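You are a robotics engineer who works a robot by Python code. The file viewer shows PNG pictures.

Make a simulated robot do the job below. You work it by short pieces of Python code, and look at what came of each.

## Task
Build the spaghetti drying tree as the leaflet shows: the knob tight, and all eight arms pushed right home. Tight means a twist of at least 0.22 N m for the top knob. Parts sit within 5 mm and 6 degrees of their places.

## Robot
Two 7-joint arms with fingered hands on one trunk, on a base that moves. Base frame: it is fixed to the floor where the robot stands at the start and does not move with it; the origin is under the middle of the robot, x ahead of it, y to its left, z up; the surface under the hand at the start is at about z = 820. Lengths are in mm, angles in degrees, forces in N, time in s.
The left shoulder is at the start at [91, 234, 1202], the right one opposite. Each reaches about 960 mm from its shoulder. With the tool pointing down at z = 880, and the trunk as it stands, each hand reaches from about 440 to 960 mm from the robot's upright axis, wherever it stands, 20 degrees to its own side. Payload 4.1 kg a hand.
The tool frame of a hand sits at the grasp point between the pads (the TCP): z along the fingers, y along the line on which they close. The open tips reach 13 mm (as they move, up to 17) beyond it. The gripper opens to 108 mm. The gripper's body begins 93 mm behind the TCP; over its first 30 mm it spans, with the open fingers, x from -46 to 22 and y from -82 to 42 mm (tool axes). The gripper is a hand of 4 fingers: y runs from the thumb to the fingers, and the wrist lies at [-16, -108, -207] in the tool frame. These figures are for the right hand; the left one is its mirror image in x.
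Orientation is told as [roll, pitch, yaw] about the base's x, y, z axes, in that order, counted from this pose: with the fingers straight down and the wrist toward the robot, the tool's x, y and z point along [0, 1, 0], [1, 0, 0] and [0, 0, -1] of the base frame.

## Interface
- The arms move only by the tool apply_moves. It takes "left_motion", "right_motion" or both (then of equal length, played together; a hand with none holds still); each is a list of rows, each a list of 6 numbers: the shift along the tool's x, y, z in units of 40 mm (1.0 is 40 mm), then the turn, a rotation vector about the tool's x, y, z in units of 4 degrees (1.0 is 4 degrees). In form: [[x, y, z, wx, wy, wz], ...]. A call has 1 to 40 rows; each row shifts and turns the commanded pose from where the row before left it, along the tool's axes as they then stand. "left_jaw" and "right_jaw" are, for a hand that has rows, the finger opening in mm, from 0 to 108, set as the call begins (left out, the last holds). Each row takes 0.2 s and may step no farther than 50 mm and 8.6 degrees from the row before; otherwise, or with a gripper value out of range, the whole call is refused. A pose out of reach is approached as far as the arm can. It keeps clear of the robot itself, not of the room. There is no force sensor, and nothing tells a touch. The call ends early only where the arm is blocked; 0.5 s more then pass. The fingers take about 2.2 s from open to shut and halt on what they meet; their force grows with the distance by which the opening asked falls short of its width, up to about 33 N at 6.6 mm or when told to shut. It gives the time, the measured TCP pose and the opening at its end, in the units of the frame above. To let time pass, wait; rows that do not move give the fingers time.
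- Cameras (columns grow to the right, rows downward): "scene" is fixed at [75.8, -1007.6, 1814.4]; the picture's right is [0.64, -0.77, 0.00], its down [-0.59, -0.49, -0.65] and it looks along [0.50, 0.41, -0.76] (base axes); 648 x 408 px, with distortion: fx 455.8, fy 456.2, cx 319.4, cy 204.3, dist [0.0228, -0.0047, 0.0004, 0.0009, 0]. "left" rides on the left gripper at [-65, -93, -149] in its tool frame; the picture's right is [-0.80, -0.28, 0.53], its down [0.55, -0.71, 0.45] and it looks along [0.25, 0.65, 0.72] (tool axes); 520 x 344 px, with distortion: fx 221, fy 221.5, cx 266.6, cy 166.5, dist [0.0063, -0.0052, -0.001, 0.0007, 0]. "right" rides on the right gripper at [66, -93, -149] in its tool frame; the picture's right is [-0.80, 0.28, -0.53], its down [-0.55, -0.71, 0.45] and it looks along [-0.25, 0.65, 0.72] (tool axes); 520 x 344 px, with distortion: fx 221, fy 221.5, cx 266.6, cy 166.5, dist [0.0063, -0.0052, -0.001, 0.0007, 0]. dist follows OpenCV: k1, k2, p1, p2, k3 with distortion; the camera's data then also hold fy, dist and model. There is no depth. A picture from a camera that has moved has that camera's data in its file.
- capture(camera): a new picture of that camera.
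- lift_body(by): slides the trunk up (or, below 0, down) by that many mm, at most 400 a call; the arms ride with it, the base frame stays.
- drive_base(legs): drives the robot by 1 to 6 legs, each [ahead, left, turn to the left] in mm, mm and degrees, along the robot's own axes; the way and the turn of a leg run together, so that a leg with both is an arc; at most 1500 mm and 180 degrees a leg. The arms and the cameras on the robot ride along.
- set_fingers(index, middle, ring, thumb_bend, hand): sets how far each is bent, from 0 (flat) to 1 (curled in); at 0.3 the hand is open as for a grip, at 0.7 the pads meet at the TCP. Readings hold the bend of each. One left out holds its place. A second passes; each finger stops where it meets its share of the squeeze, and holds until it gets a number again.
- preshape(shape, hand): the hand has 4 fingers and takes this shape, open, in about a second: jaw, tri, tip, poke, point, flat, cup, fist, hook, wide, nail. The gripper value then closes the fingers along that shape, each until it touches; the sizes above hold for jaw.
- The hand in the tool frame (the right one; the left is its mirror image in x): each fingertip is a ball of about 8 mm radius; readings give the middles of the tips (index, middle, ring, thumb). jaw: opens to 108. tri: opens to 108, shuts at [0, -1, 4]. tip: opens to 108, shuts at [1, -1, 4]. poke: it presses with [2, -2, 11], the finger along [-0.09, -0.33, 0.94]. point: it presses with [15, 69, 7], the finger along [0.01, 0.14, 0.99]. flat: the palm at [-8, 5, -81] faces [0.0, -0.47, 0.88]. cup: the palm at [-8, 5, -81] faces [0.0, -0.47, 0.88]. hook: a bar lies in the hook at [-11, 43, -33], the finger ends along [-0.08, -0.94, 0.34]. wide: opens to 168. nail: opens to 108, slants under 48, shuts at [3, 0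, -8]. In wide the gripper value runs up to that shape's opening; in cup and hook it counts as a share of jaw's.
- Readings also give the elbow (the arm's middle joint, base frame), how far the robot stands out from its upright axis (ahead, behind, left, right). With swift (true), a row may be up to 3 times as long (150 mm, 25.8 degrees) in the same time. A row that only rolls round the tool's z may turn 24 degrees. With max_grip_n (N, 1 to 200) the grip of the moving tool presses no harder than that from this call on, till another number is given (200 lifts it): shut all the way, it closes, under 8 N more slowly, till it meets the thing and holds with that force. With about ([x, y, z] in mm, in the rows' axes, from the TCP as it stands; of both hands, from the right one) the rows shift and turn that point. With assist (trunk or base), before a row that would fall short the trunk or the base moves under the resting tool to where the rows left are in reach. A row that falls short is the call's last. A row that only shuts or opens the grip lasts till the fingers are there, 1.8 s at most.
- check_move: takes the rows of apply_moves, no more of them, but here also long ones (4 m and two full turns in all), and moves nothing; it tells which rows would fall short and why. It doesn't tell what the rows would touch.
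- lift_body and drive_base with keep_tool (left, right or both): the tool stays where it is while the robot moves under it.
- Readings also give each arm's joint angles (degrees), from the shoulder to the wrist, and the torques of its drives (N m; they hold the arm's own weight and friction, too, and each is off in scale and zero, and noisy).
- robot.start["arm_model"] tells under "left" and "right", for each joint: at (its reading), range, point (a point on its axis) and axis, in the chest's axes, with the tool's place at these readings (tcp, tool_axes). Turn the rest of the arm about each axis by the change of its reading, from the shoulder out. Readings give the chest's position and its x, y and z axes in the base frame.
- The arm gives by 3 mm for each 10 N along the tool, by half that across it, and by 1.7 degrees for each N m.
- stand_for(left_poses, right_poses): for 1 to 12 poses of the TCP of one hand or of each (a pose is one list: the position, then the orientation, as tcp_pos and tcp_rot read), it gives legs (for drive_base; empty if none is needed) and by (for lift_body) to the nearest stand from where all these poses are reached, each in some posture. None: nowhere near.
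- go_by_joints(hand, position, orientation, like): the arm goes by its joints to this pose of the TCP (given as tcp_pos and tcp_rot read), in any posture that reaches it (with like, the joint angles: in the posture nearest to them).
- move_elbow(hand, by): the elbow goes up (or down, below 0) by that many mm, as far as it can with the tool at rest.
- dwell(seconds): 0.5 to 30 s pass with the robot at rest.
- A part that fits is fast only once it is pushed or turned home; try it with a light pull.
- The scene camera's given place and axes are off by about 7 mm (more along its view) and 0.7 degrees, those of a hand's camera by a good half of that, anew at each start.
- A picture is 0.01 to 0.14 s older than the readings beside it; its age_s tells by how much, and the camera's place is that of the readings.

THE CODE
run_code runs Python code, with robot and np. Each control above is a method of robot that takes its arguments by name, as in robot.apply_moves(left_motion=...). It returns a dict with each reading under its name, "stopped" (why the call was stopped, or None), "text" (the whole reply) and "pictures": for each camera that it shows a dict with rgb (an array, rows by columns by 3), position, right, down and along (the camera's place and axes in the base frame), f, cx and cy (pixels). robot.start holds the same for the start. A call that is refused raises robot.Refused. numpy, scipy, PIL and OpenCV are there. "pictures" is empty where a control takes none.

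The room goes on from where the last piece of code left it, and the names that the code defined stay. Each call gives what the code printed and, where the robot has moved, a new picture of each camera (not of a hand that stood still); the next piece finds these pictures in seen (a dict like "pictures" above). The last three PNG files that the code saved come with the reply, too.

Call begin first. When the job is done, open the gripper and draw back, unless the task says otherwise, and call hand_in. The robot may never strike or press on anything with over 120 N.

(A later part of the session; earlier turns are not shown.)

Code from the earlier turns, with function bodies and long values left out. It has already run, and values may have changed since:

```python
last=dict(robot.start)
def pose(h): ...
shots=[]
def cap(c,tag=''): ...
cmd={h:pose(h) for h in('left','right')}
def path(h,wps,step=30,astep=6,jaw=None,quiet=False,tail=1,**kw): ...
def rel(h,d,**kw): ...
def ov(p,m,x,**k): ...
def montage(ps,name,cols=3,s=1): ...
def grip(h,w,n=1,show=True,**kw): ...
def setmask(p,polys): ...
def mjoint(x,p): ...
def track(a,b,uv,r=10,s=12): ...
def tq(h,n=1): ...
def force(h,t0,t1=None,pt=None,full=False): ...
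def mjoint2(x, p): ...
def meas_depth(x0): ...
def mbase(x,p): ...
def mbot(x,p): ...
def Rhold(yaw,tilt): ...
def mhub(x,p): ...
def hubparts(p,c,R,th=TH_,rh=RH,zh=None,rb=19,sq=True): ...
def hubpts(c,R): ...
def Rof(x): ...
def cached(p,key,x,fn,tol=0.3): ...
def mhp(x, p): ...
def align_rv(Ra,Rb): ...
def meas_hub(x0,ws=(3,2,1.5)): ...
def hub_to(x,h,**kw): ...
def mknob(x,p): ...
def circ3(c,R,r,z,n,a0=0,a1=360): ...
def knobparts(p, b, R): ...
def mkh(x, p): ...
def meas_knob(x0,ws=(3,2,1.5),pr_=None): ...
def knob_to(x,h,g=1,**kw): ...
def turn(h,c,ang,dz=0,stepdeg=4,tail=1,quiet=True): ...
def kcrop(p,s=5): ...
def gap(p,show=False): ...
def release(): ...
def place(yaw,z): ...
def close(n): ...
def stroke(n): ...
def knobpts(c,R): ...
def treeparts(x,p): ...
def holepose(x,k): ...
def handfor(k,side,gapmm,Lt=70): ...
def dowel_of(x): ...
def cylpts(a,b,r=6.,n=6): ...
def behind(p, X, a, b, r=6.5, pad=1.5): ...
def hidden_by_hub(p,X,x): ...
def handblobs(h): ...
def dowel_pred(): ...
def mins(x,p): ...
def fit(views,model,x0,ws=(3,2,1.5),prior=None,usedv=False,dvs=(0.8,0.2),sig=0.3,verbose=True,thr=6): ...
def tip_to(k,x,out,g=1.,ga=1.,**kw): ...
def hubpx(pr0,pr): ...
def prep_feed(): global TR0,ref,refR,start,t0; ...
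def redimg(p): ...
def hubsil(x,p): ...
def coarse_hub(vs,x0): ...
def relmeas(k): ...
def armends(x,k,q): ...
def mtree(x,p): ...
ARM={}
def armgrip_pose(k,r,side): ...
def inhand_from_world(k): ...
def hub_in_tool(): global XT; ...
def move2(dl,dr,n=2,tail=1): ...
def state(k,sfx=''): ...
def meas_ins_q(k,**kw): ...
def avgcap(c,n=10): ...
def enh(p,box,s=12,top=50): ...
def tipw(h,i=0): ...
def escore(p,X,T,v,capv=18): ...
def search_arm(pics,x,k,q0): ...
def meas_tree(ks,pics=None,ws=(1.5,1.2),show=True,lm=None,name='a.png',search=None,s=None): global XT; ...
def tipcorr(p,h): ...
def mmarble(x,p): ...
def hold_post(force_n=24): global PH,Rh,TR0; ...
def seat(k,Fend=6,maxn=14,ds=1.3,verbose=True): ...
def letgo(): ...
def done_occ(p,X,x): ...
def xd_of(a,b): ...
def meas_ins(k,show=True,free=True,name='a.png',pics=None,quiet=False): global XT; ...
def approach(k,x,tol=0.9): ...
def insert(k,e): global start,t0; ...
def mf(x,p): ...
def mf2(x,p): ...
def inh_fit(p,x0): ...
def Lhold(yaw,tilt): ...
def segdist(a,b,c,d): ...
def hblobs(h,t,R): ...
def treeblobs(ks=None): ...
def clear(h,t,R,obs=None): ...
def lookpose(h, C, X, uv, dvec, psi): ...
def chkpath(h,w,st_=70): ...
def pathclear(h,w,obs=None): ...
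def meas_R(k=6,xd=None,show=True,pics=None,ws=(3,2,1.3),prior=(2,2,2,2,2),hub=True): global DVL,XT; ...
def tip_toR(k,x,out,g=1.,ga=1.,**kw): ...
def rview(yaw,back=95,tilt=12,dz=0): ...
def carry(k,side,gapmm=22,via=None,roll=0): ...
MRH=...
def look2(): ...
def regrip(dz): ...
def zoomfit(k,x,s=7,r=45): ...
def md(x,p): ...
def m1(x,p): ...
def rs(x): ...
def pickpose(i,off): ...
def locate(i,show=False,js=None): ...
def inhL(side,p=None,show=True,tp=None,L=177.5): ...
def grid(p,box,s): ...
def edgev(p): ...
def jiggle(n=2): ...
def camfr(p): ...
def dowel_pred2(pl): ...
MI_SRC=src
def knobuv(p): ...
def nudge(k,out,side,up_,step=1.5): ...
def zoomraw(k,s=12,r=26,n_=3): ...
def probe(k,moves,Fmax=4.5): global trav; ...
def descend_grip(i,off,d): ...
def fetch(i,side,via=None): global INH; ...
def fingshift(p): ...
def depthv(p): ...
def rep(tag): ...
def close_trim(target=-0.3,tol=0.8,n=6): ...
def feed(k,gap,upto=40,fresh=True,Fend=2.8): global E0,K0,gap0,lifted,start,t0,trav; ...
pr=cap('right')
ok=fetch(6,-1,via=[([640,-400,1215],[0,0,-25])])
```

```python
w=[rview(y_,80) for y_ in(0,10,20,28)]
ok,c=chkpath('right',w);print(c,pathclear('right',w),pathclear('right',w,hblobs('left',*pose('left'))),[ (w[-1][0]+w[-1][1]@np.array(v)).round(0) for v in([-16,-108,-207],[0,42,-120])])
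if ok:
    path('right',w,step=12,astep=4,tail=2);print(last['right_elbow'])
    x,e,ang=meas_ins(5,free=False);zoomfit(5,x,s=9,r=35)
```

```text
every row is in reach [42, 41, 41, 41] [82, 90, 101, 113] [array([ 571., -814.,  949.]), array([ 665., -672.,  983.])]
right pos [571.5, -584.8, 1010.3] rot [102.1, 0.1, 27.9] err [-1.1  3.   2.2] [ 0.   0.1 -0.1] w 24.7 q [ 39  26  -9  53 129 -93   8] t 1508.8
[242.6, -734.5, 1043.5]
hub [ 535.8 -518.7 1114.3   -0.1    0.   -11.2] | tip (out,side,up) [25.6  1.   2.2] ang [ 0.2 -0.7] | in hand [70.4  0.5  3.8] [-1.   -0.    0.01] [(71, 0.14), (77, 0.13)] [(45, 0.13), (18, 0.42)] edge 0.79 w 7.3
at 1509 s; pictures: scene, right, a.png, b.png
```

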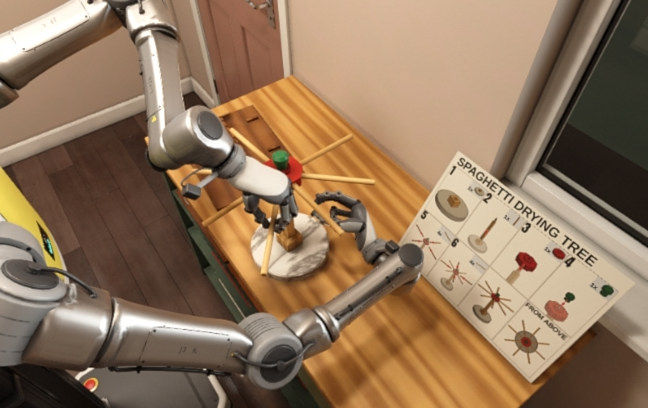

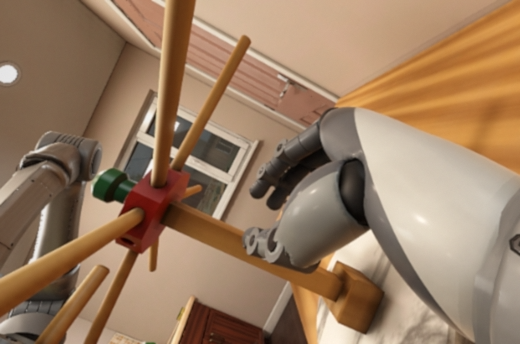

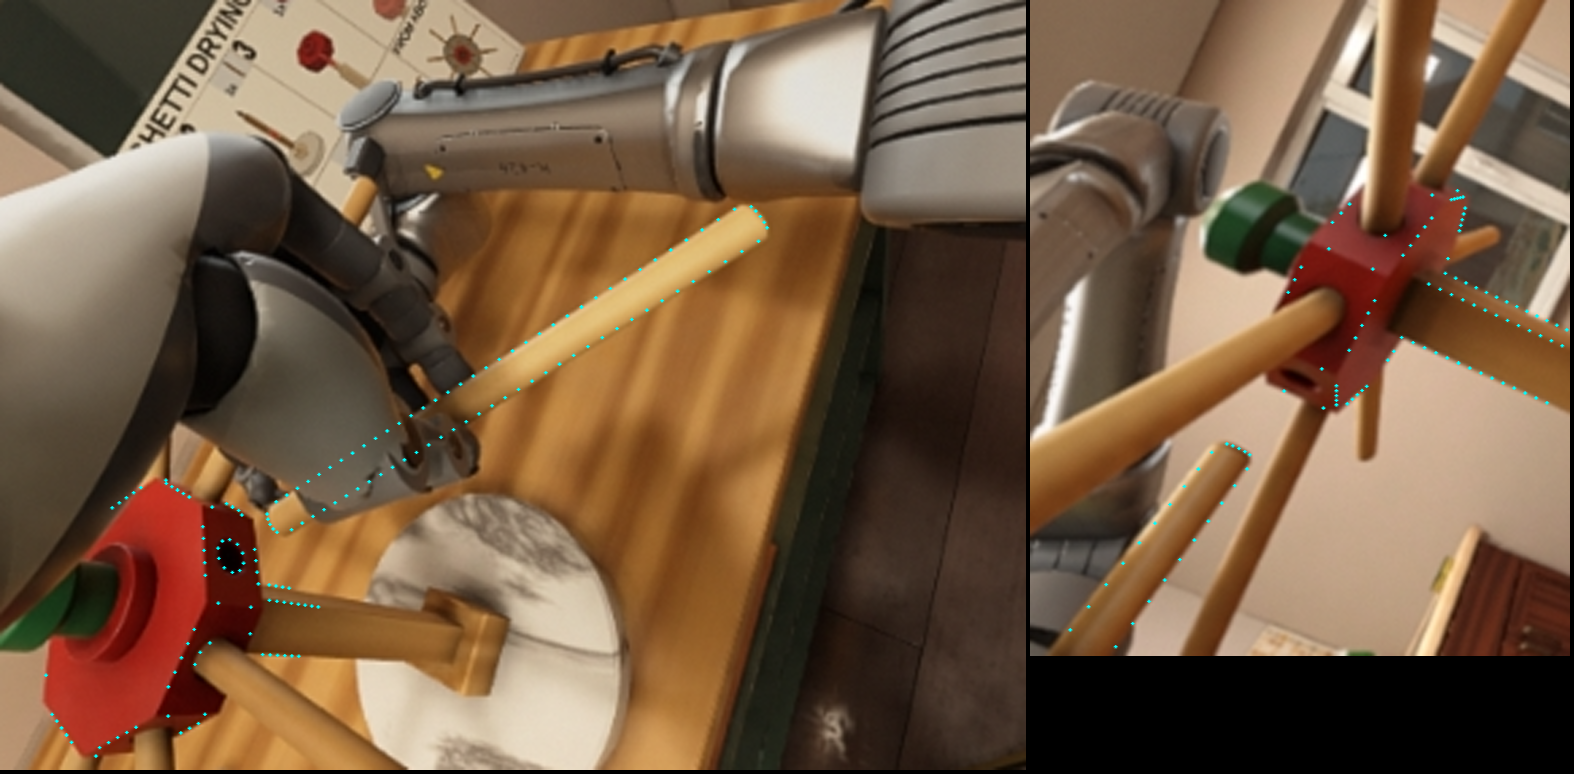

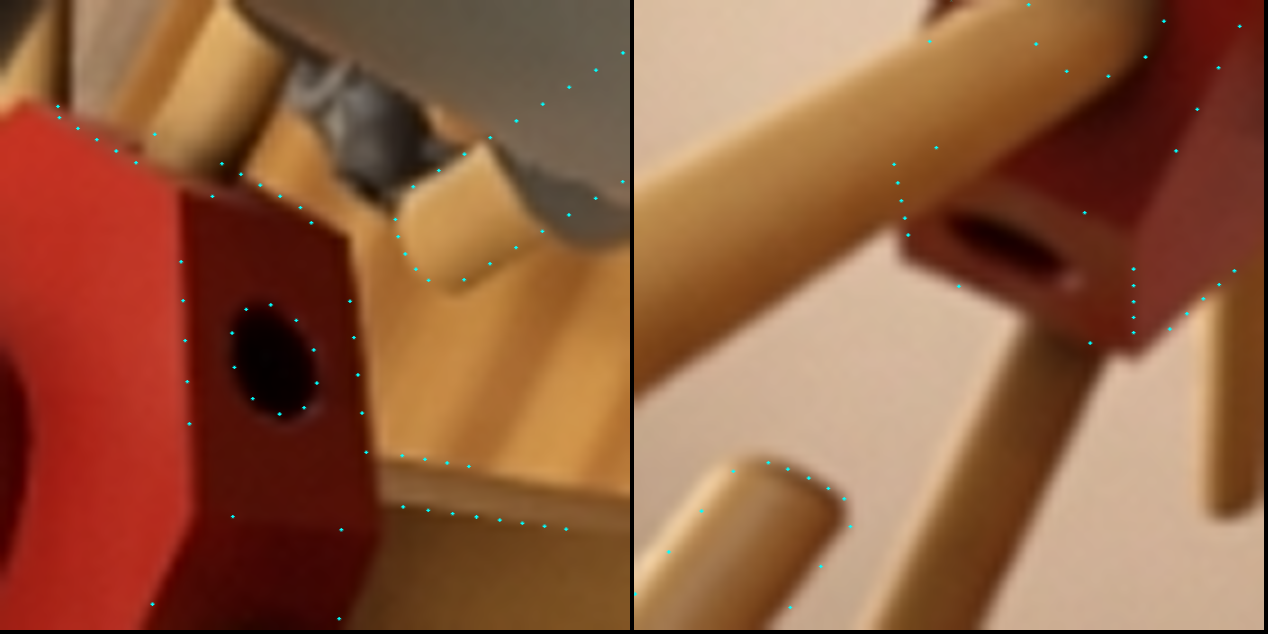

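```python
x,e,ang=approach(5,x,tol=0.7);pl,pr=zoomraw(5,s=14,r=22);print(depthv(pl))
```

```text
hub [ 534.4 -519.7 1115.2   -0.1    0.5  -11.3] | tip (out,side,up) [ 8.7 -0.2 -1. ] ang [ 0.1 -0.1] | in hand [68.5  1.2  3.1] [-1.   -0.    0.01] [(50, 0.11), (39, 0.27)] [(46, 0.1), (2, 0.23)] edge 0.79 w 7.4
hub [ 532.8 -519.4 1115.8    0.     0.6  -11. ] | tip (out,side,up) [ 3.3 -0.5  0.9] ang [-0.2 -0.4] | in hand [68.1 -0.8  1. ] [-1.   -0.01  0.01] [(41, 0.09), (33, 0.18)] [(47, 0.22), (6, 0.49)] edge 1.0 w 7.3
hub [ 532.9 -519.3 1115.8    0.     0.6  -11. ] | tip (out,side,up) [ 3.1 -0.7  1.6] ang [-0.3 -0.5] | in hand [68.3 -1.2  0.1] [-1.   -0.    0.02] [(41, 0.08), (32, 0.14)] [(44, 0.27), (15, 0.21)] edge 1.03 w 6.5
hub [ 533.7 -519.8 1114.5   -0.1    0.5  -11.3] | tip (out,side,up) [3.2 0.5 0.7] ang [-0.  -0.5] | in hand [68.3 -1.3  2.8] [-1.   -0.    0.02] [(47, 0.1), (36, 0.18)] [(43, 0.26), (7, 0.26)] edge 0.78 w 7.7
hub [ 533.6 -519.8 1114.6   -0.1    0.5  -11. ] | tip (out,side,up) [ 2.9 -0.6  1. ] ang [-0.1 -0.4] | in hand [68.8 -1.8  2.3] [-1.    0.    0.01] [(45, 0.13), (36, 0.16)] [(40, 0.27), (17, 0.25)] edge 1.0 w 7.4
knob [110.92 185.14] edge 0.99
-0.2
at 1515 s; pictures: scene, left, a.png, b.png
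```

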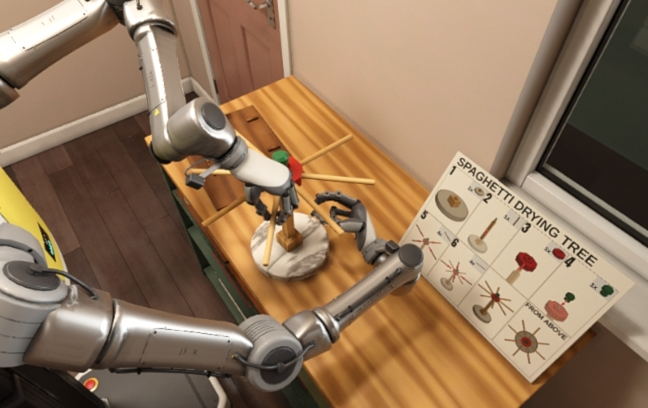

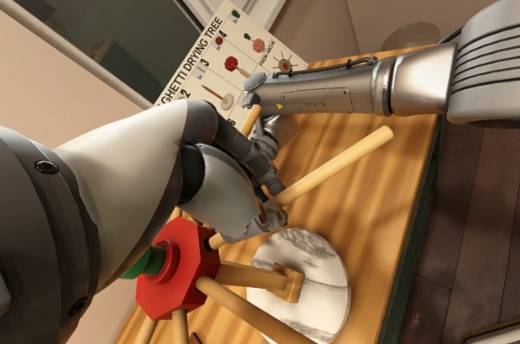

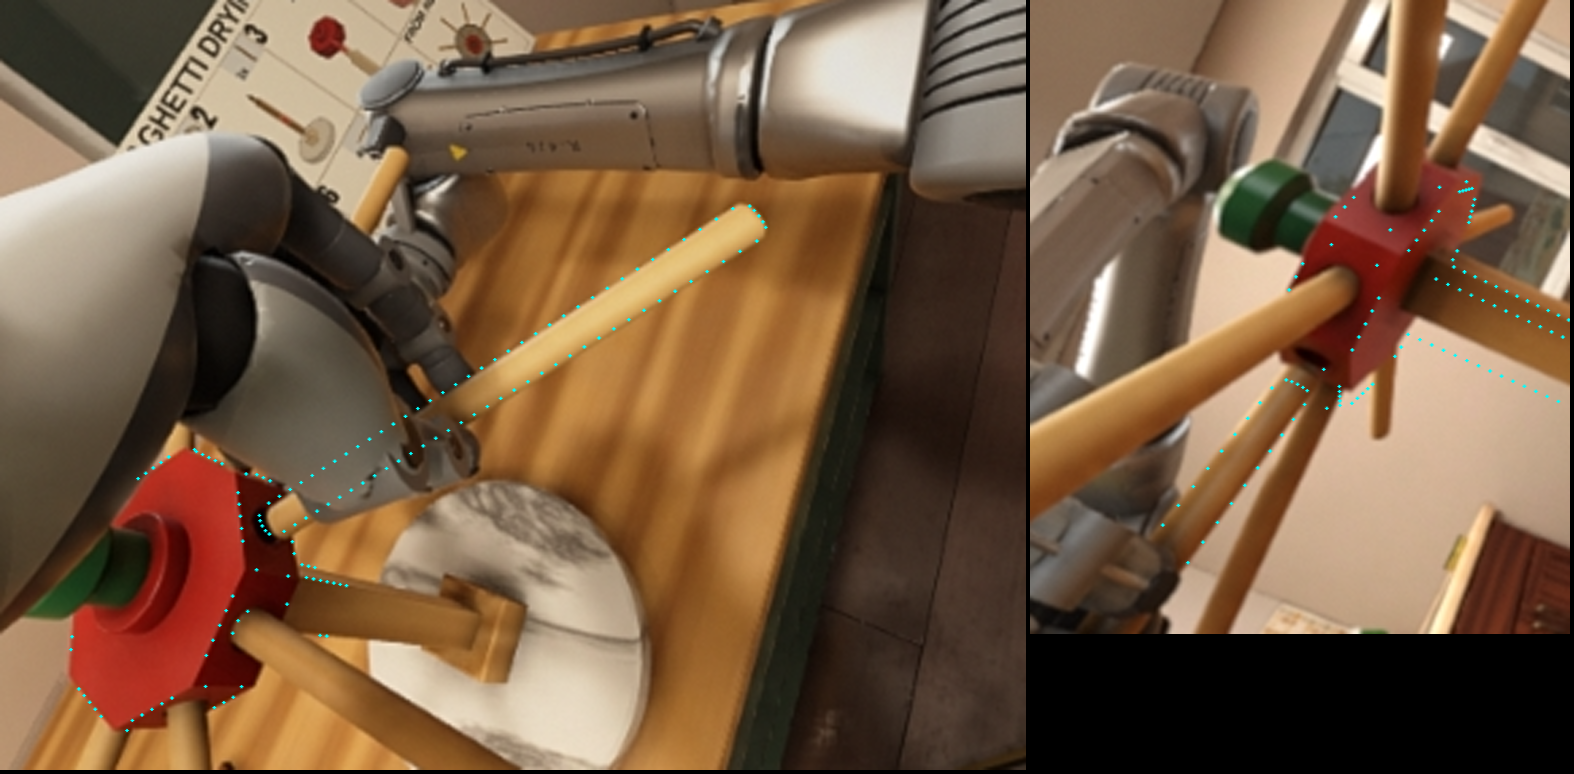

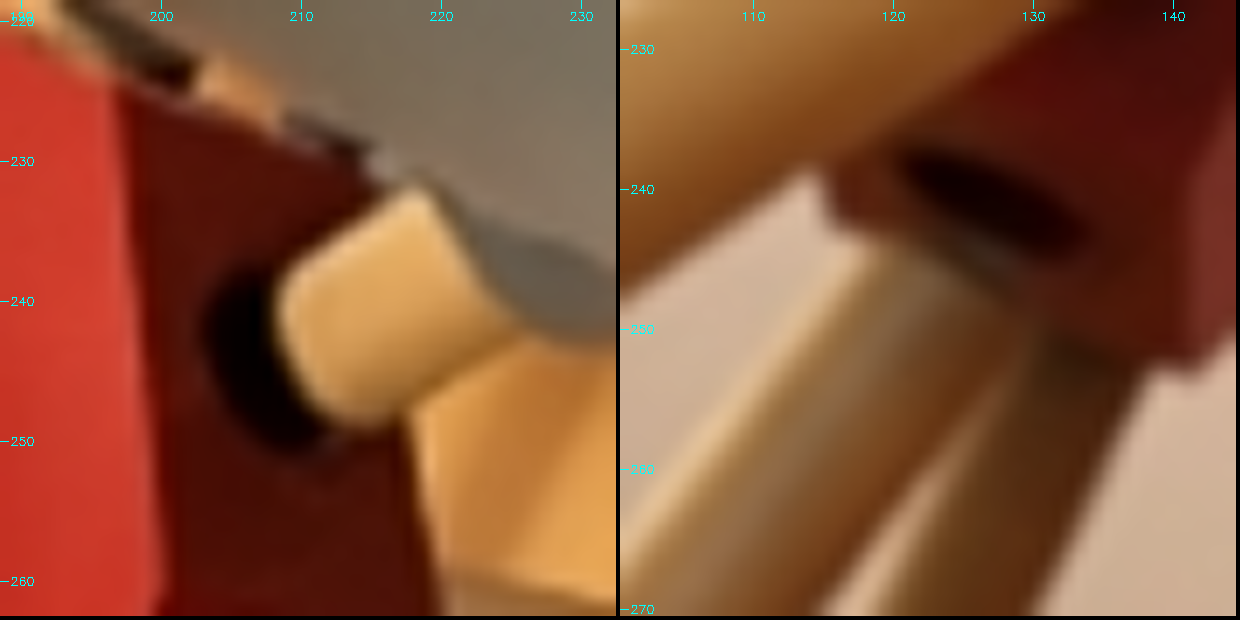

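```python
XT=np.array([534.3,-519.7,1114.8,-0.1,0.2,-11.1])
nudge(5,-3,1.7,0.1);pl,pr=zoomraw(5,s=14,r=22)
```

```text
knob [110.83 185.12] edge 1.02
at 1517 s; pictures: scene, left, b.png
```

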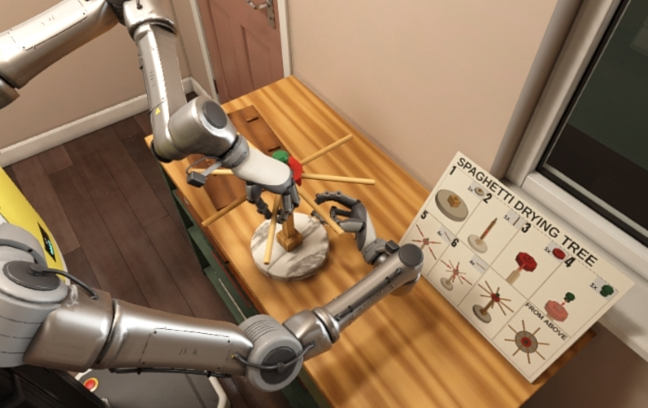

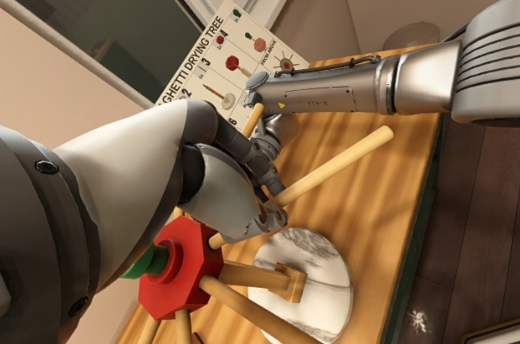

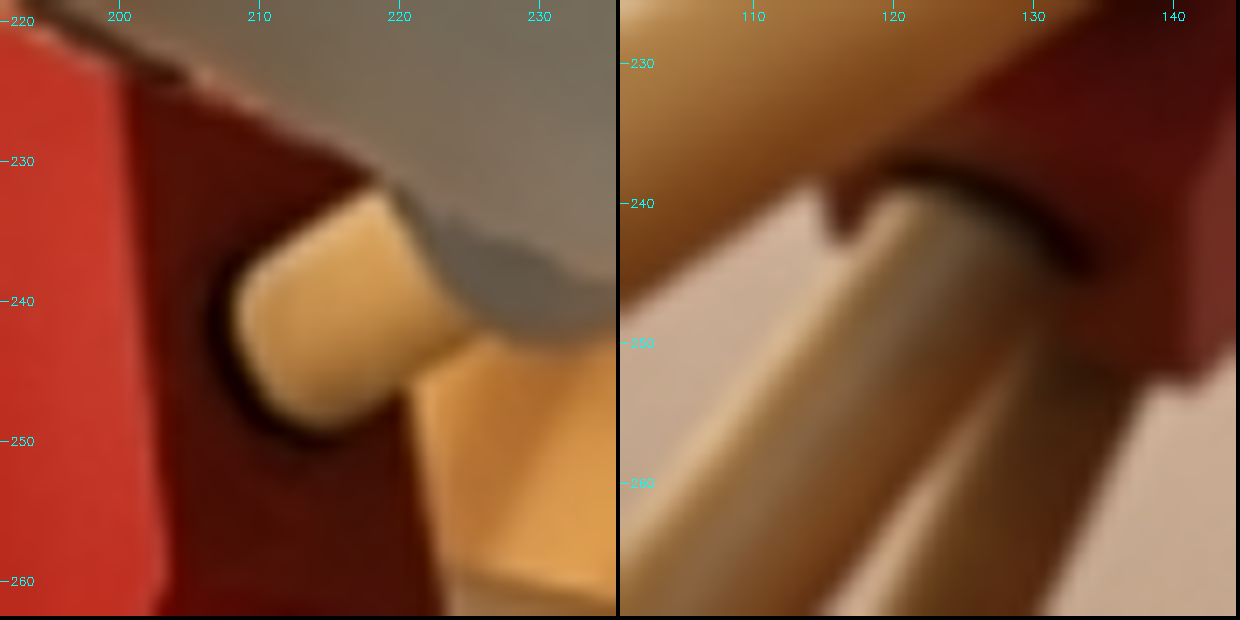

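```python
dep,why=feed(5,1.5);pl,pr=look2()
```

```text
0.0 net 0.0 F 0.1 -0.1 0.1 w 7.9 edge 1.0 knob 0.0 0.0
1.5 net 1.5 F -0.1 -0.1 0.4 w 8.3 edge 1.0 knob 0.0 -0.0
3.0 net 2.9 F -0.2 -0.3 0.3 w 7.6 edge 1.0 knob 0.1 -0.1
4.5 net 4.4 F 0.5 0.5 -1.0 w 7.4 edge 1.0 knob 0.1 -0.0
6.0 net 5.9 F 0.1 -0.5 0.1 w 8.3 edge 1.0 knob 0.1 -0.0
9.0 net 8.9 F -0.0 -0.7 0.2 w 7.5 edge 1.0 knob 0.1 -0.2
12.0 net 11.8 F 0.3 0.8 -1.2 w 8.0 edge 1.0 knob 0.1 -0.2
15.0 net 14.9 F 0.1 -0.9 0.7 w 8.2 edge 1.0 knob 0.0 -0.1
18.0 net 18.1 F 0.1 -1.2 0.5 w 7.9 edge 1.2 knob -0.1 -0.0
20.0 net 20.0 F -0.2 0.2 0.3 w 8.7 edge 1.0 knob -0.1 -0.0
22.0 net 22.2 F 0.4 0.8 -0.7 w 7.9 edge 1.2 knob -0.2 0.1
23.1 net 22.8 F -0.0 -0.4 0.1 w 8.0 edge 1.2 knob 0.1 -0.4
24.2 net 24.0 F 0.2 1.1 -1.4 w 8.9 edge 1.0 knob 0.0 -0.3
25.3 net 24.3 F -0.1 -0.5 0.5 w 7.9 edge 1.2 knob 0.8 -0.9
26.4 net 23.4 F -0.1 -0.4 0.0 w 8.4 edge 1.0 knob 2.0 -2.9
27.5 net 23.8 F 0.2 1.0 -1.9 w 8.6 edge 1.0 knob 2.7 -3.3
28.6 net 23.4 F -0.6 -1.9 1.0 w 8.2 edge 1.0 knob 3.8 -4.6
29.7 net 23.6 F -0.2 -1.4 1.1 w 8.0 edge 1.0 knob 4.4 -5.5
30.8 net 24.2 F -0.2 -0.7 0.2 w 8.7 edge 0.8 knob 4.9 -5.8
31.9 net 24.4 F -1.7 0.7 -0.6 w 8.4 edge 1.0 knob 5.9 -6.3
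33.0 net 25.2 F -2.1 1.2 -0.5 w 8.3 edge 1.0 knob 6.2 -6.5
34.1 net 25.9 F -3.5 -0.9 0.9 w 8.8 edge 0.8 knob 6.6 -6.7 force
at 1538 s; pictures: scene, left, a.png
```

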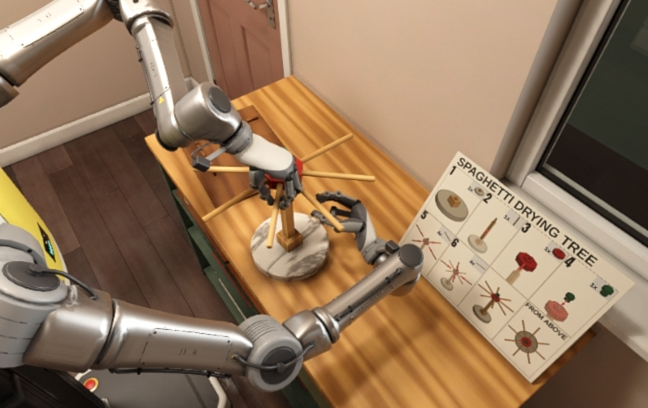

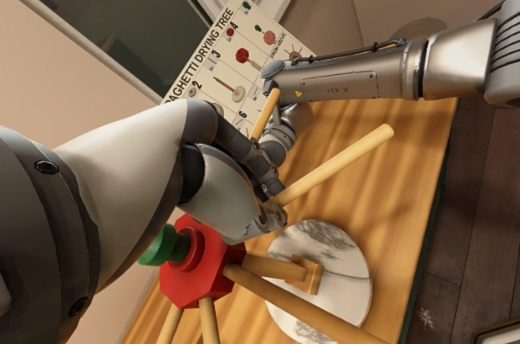

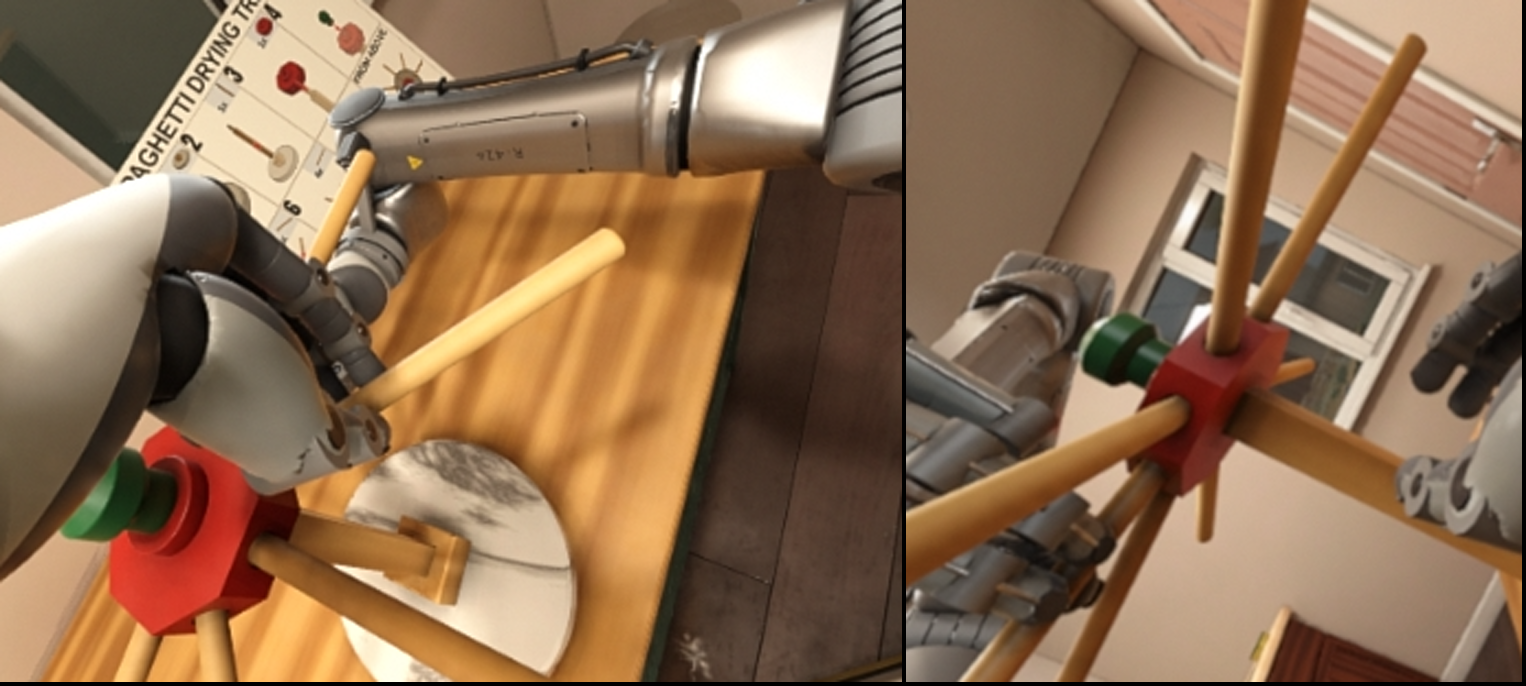

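```python
nudge(5,0.8,0,0)
grip('left',24,1,show=False);grip('left',24,1,show=False);rel('left',[0,0,108],step=10,tail=1,quiet=True)
DONE=[2,6,0,4,3,7,5];ARM[5]=np.array([23.5,0,-1.5])
pr=cap('right');print('knob',knobuv(pr)-K0)
ok=fetch(7,1,via=[([500,-420,1215],[0,0,-70])]);print(ok)
if ok: p=rep('lifted')
pr=avgcap('right',3);setmask(pr,[MRH])
def mhx(x,p):
    X,T,v=treeparts(x,p);return X,T,v&cached(p,'_omh',x,lambda:done_occ(p,X,x))
Xc=coarse_hub([pr],XT);xr,sd=fit([pr],mhx,Xc,ws=(4,2.5,1.5),prior=[2.5,2.5,2,.8,.8,1.5],thr=5);print(XT,Xc)
montage([ov(pr,mhx,xr[:6],s=5)],'a.png',1)
```

```text
knob [-0.07  0.24]
every row is in reach [40, 75, 107, 301]
left pos [690.6, 14.8, 881.4] rot [0.2, -0.2, -110.4] err [-1.6 -2.7 -0.6] [-0.3 -0.1  0.2] w 25.0 q [  58   68  -75   68  133  -70 -101] t 1552.1
dowel 7 offset [ 1.6 -0.4  0.4  0.1] [(27, 0.16)]
down: off in tool [-0.1  4.7 -0.1] sh 3.7 F [-0.4 -0.4 -0.3]
  trim [-0.1  2.1  2.2]
  closed at z 848.9 depth 0.08 shift [-1.25 -0.75] w 12.6
lifted 12.6 -2.52
True
lifted z 875.0 edge -2.52 depth -0.8 shift [-1.25 -1.25] w 12.6 tips 8.0 [0.67, 0.67, 1.0, 0.66]
x [ 533.56 -516.67 1115.94    0.27   -0.01  -11.32] 
sd [0.18 0.75 0.17 0.17 0.1  0.24] [(72, 0.17)]
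[ 534.3 -519.7 1114.8   -0.1    0.2  -11.1] [ 529.57 -507.37 1119.61    0.32    0.88  -10.72]
at 1560 s; pictures: scene, left, b.png, a.png
```

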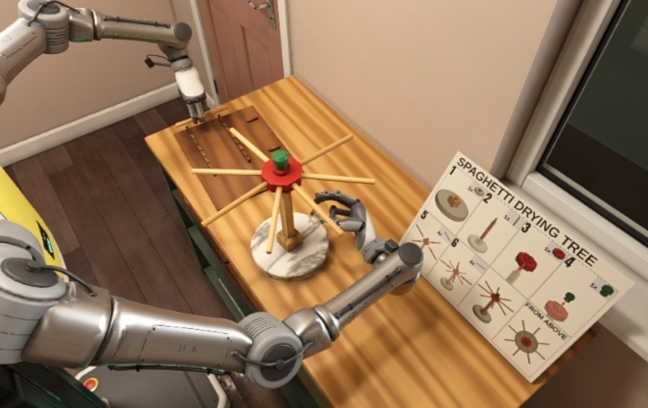

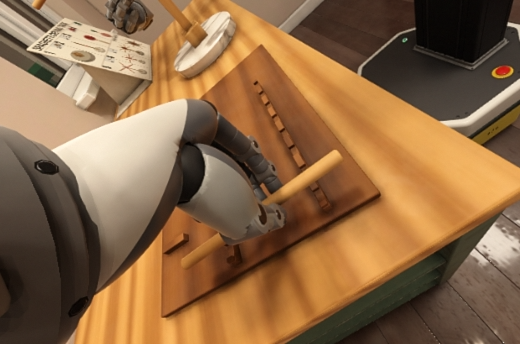

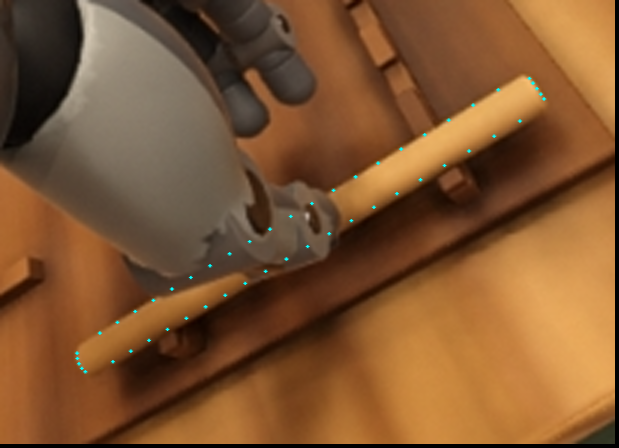

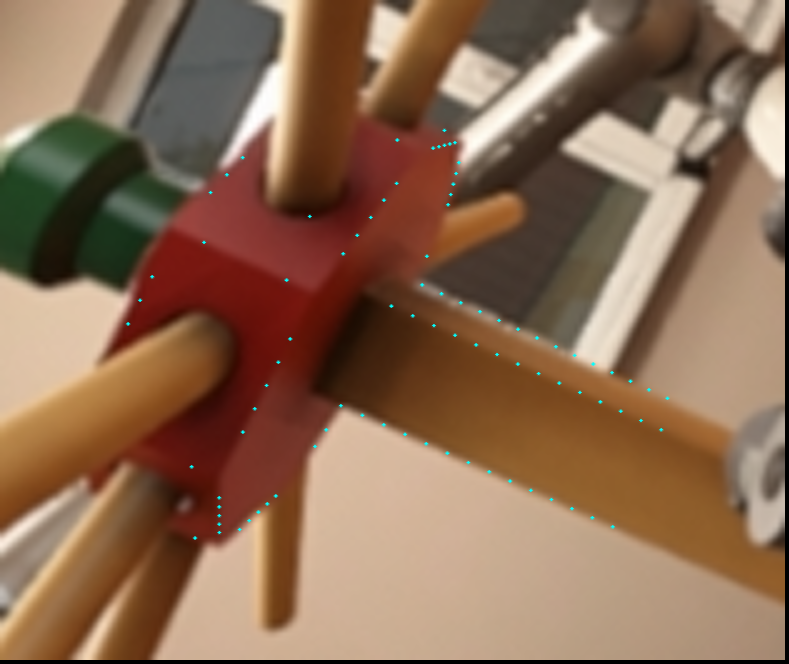

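```python
src=MI_SRC.replace("XT=coarse_hub([pl,pr],XT);","");exec(src)
rel('left',[0,0,-10],step=5,tail=1,quiet=True);p0_=rep('low');p=jiggle(2);print(depthv(p),fingshift(p))
montage([grid(q_,(245,160,305,230),8) for q_ in(shots[393],shots[407],p)],'a.png',3)
```

```text
low z 865.0 edge -2.51 depth -0.79 shift [-1.25 -1.25] w 12.6 tips 8.2 [0.67, 0.67, 1.0, 0.66]
t 1568.0 edge -2.77 w 13.3
t 1575.7 edge -2.73 w 11.7
-1.3 (array([-1.5 , -0.75]), np.float32(0.9508981))
at 1576 s; pictures: scene, left, a.png
```

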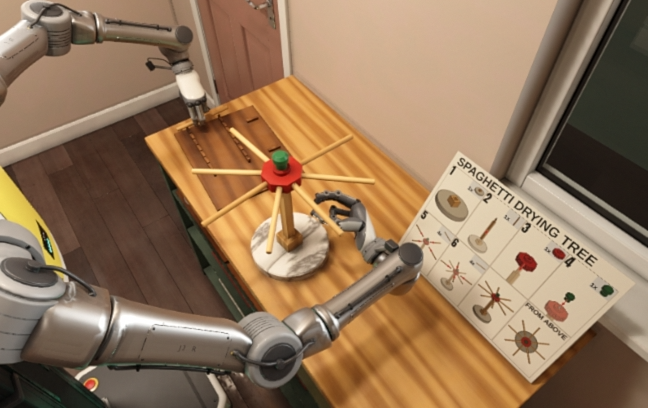

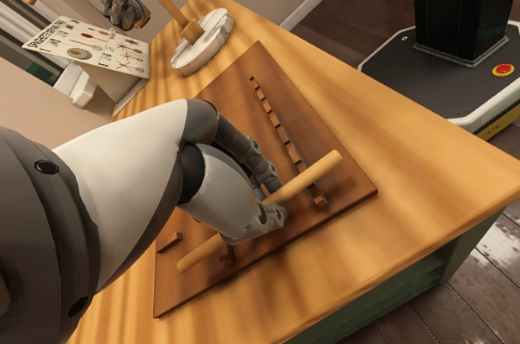

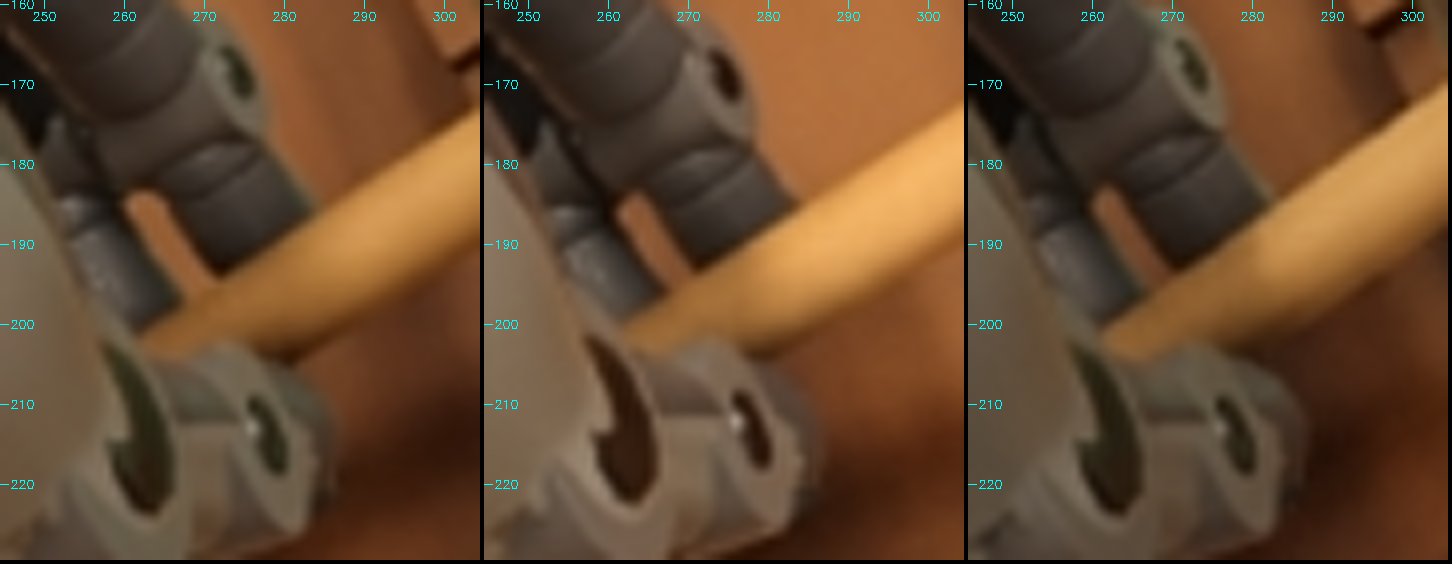

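```python
t0=tq('left',2);rel('left',[0,0,-13.5],step=3,tail=1,quiet=True);print(pose('left')[0],force('left',t0))
grip('left',15,2,show=False,max_grip_n=8);rel('left',np.array([0,0,0.8])+cmd['left'][1][:,1]*0.3,step=2,tail=1,quiet=True)
if close_trim(target=0.0,tol=0.6):
    rel('left',[0,0,15],step=5,tail=1,quiet=True);pa=rep('lifted');p=jiggle(1);print(depthv(p))
    montage([grid(q_,(170,140,355,280),4) for q_ in(pa,p)],'a.png',3)
```

```text
[694.9  19.9 853. ] [-0.2  -0.21  0.68]
  closed at z 852.6 depth -0.65 shift [1.  2.5] w 6.9
  closed at z 853.1 depth 1.01 shift [0.   1.75] w 6.9
  closed at z 853.2 depth 1.33 shift [0.25 1.25] w 4.9
  closed at z 852.4 depth 0.28 shift [-0.5  0. ] w 8.5
lifted z 867.6 edge -0.48 depth -0.43 shift [-0.5   0.25] w 8.2 tips 8.6 [0.67, 0.67, 1.0, 0.67]
t 1603.0 edge -0.0 w 8.2
-0.29
at 1603 s; pictures: scene, left, a.png
```

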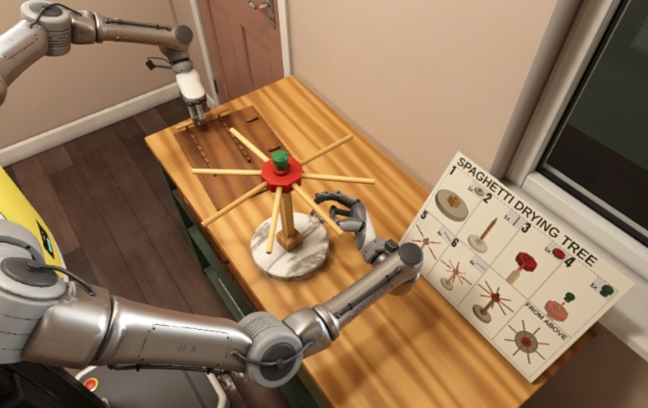

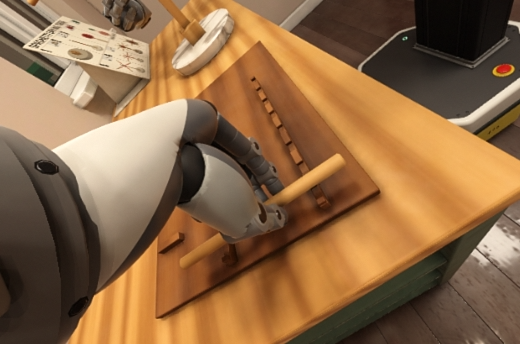

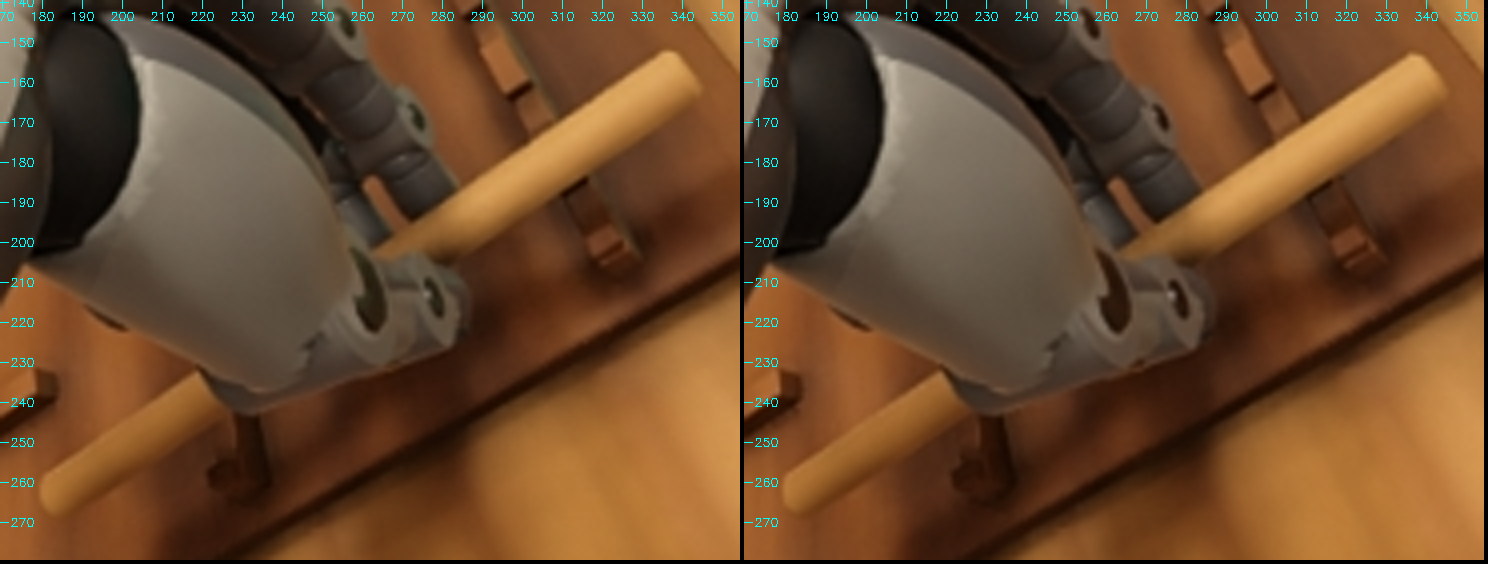

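```python
rel('left',[0,0,10],tail=0,quiet=True);INH={'tip':np.array([-69.,0,1]),'d':np.array([1.,0,0])}
if carry(1,1,gapmm=26):
    x,e,ang=meas_ins(1);zoomfit(1,x,s=7,r=45);print(depthv(shots[-2]))
```

```text
every row is in reach clear [302, 135, 107, 68, 55] from right 121
left pos [647.2, -444.8, 1105.4] rot [-0.1, -0.3, -56.4] err [-0.9 -1.6  2.1] [-0.3 -0.1 -0.3] w 8.2 q [ 98  49 -98 110  67 -40  54] t 1612.7
w 8.2 [[-8.5, 11.6, 4.8], [8.4, 10.8, 4.0], [27.1, -4.6, -71.0], [0.0, -12.8, 3.1]]
hub [ 533.8 -519.8 1113.5    0.2   -0.1  -11. ] | tip (out,side,up) [23.8 -2.4 -2.4] ang [1.5 0.4] | in hand [-69.9   1.6   6.4] [ 1.   -0.03 -0.01] [(46, 0.1), (77, 0.12)] [(36, 0.16), (48, 0.14)] edge 0.03 w 8.2
-0.55
at 1613 s; pictures: scene, left, a.png, b.png
```

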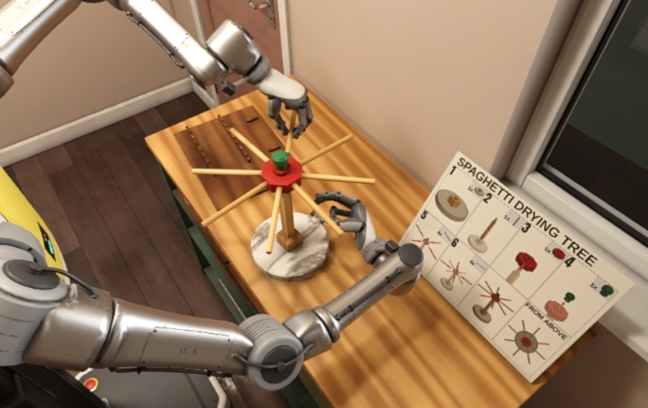

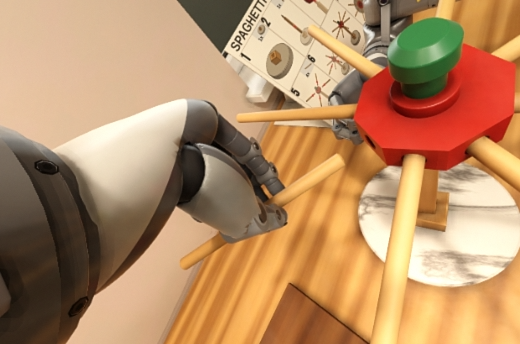

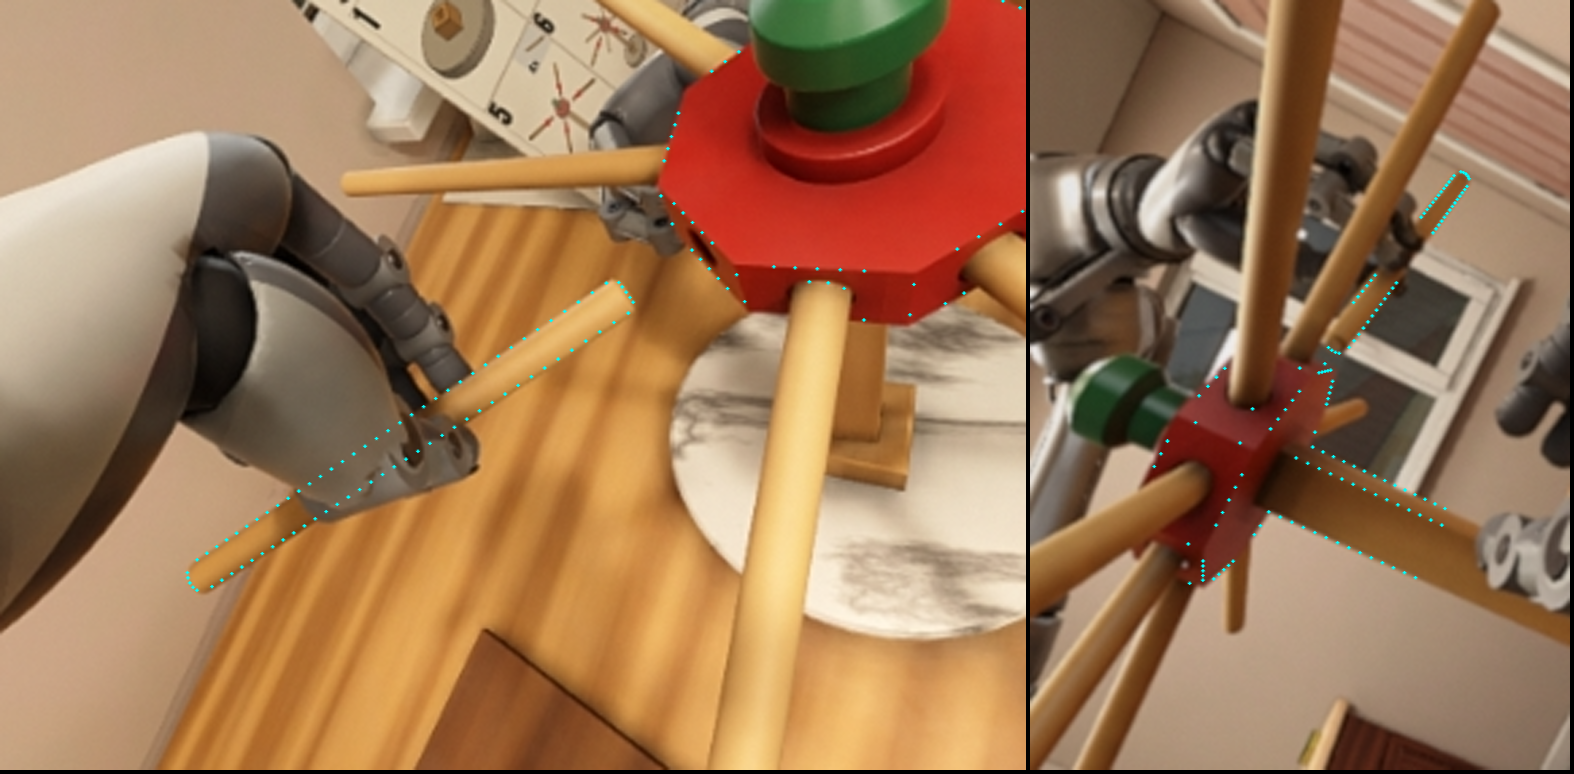

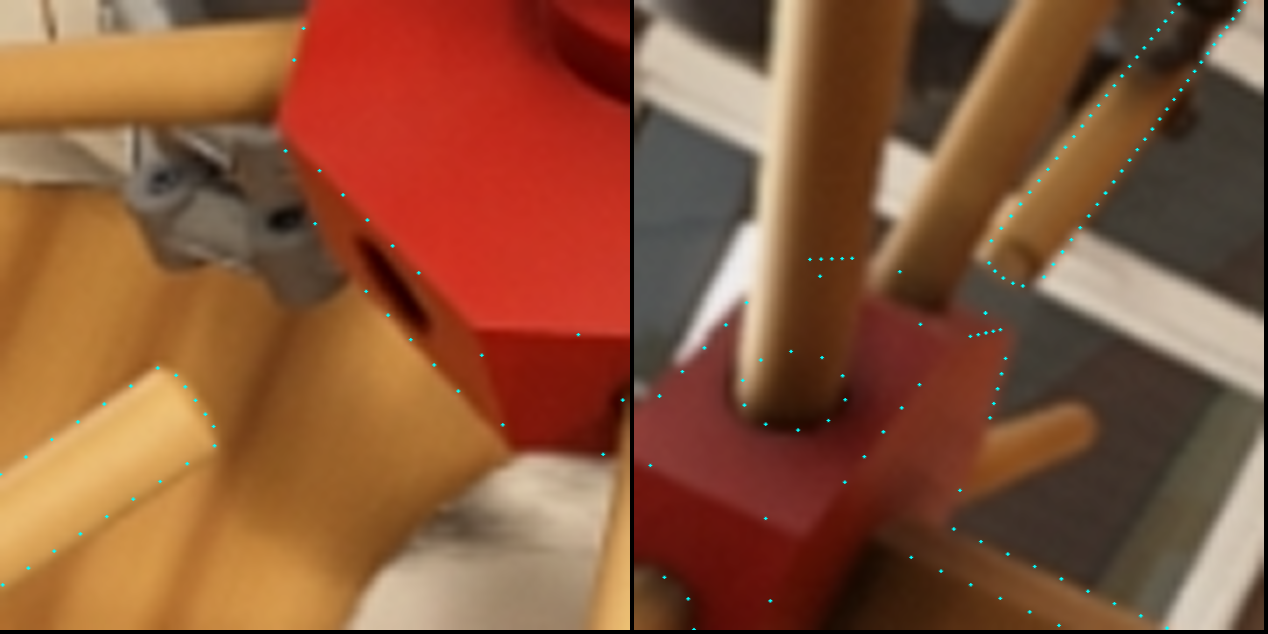

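```python
x,e,ang=approach(1,x,tol=0.7);zoomfit(1,x,s=8,r=38)
```

```text
hub [ 534.6 -519.3 1114.4    0.1   -0.   -11. ] | tip (out,side,up) [ 9.8 -0.6  0.6] ang [ 0.2 -0. ] | in hand [-70.3   1.7   4.4] [ 1.   -0.03 -0.01] [(48, 0.1), (75, 0.11)] [(35, 0.08), (43, 0.09)] edge 0.03 w 8.2
hub [ 533.9 -519.9 1114.5    0.2   -0.1  -11. ] | tip (out,side,up) [ 4.1 -0.9  0.4] ang [ 0.1 -0.1] | in hand [-69.7   2.9   3.9] [ 1.   -0.03 -0.02] [(45, 0.13), (76, 0.13)] [(36, 0.1), (41, 0.08)] edge 0.03 w 8.2
hub [ 534.  -520.  1114.4    0.1   -0.1  -11. ] | tip (out,side,up) [ 4.1 -0.3  0.5] ang [ 0.  -0.1] | in hand [-69.7   3.    3.9] [ 1.   -0.03 -0.01] [(44, 0.09), (75, 0.13)] [(37, 0.08), (41, 0.1)] edge 0.03 w 8.2
at 1617 s; pictures: scene, left, a.png, b.png
```

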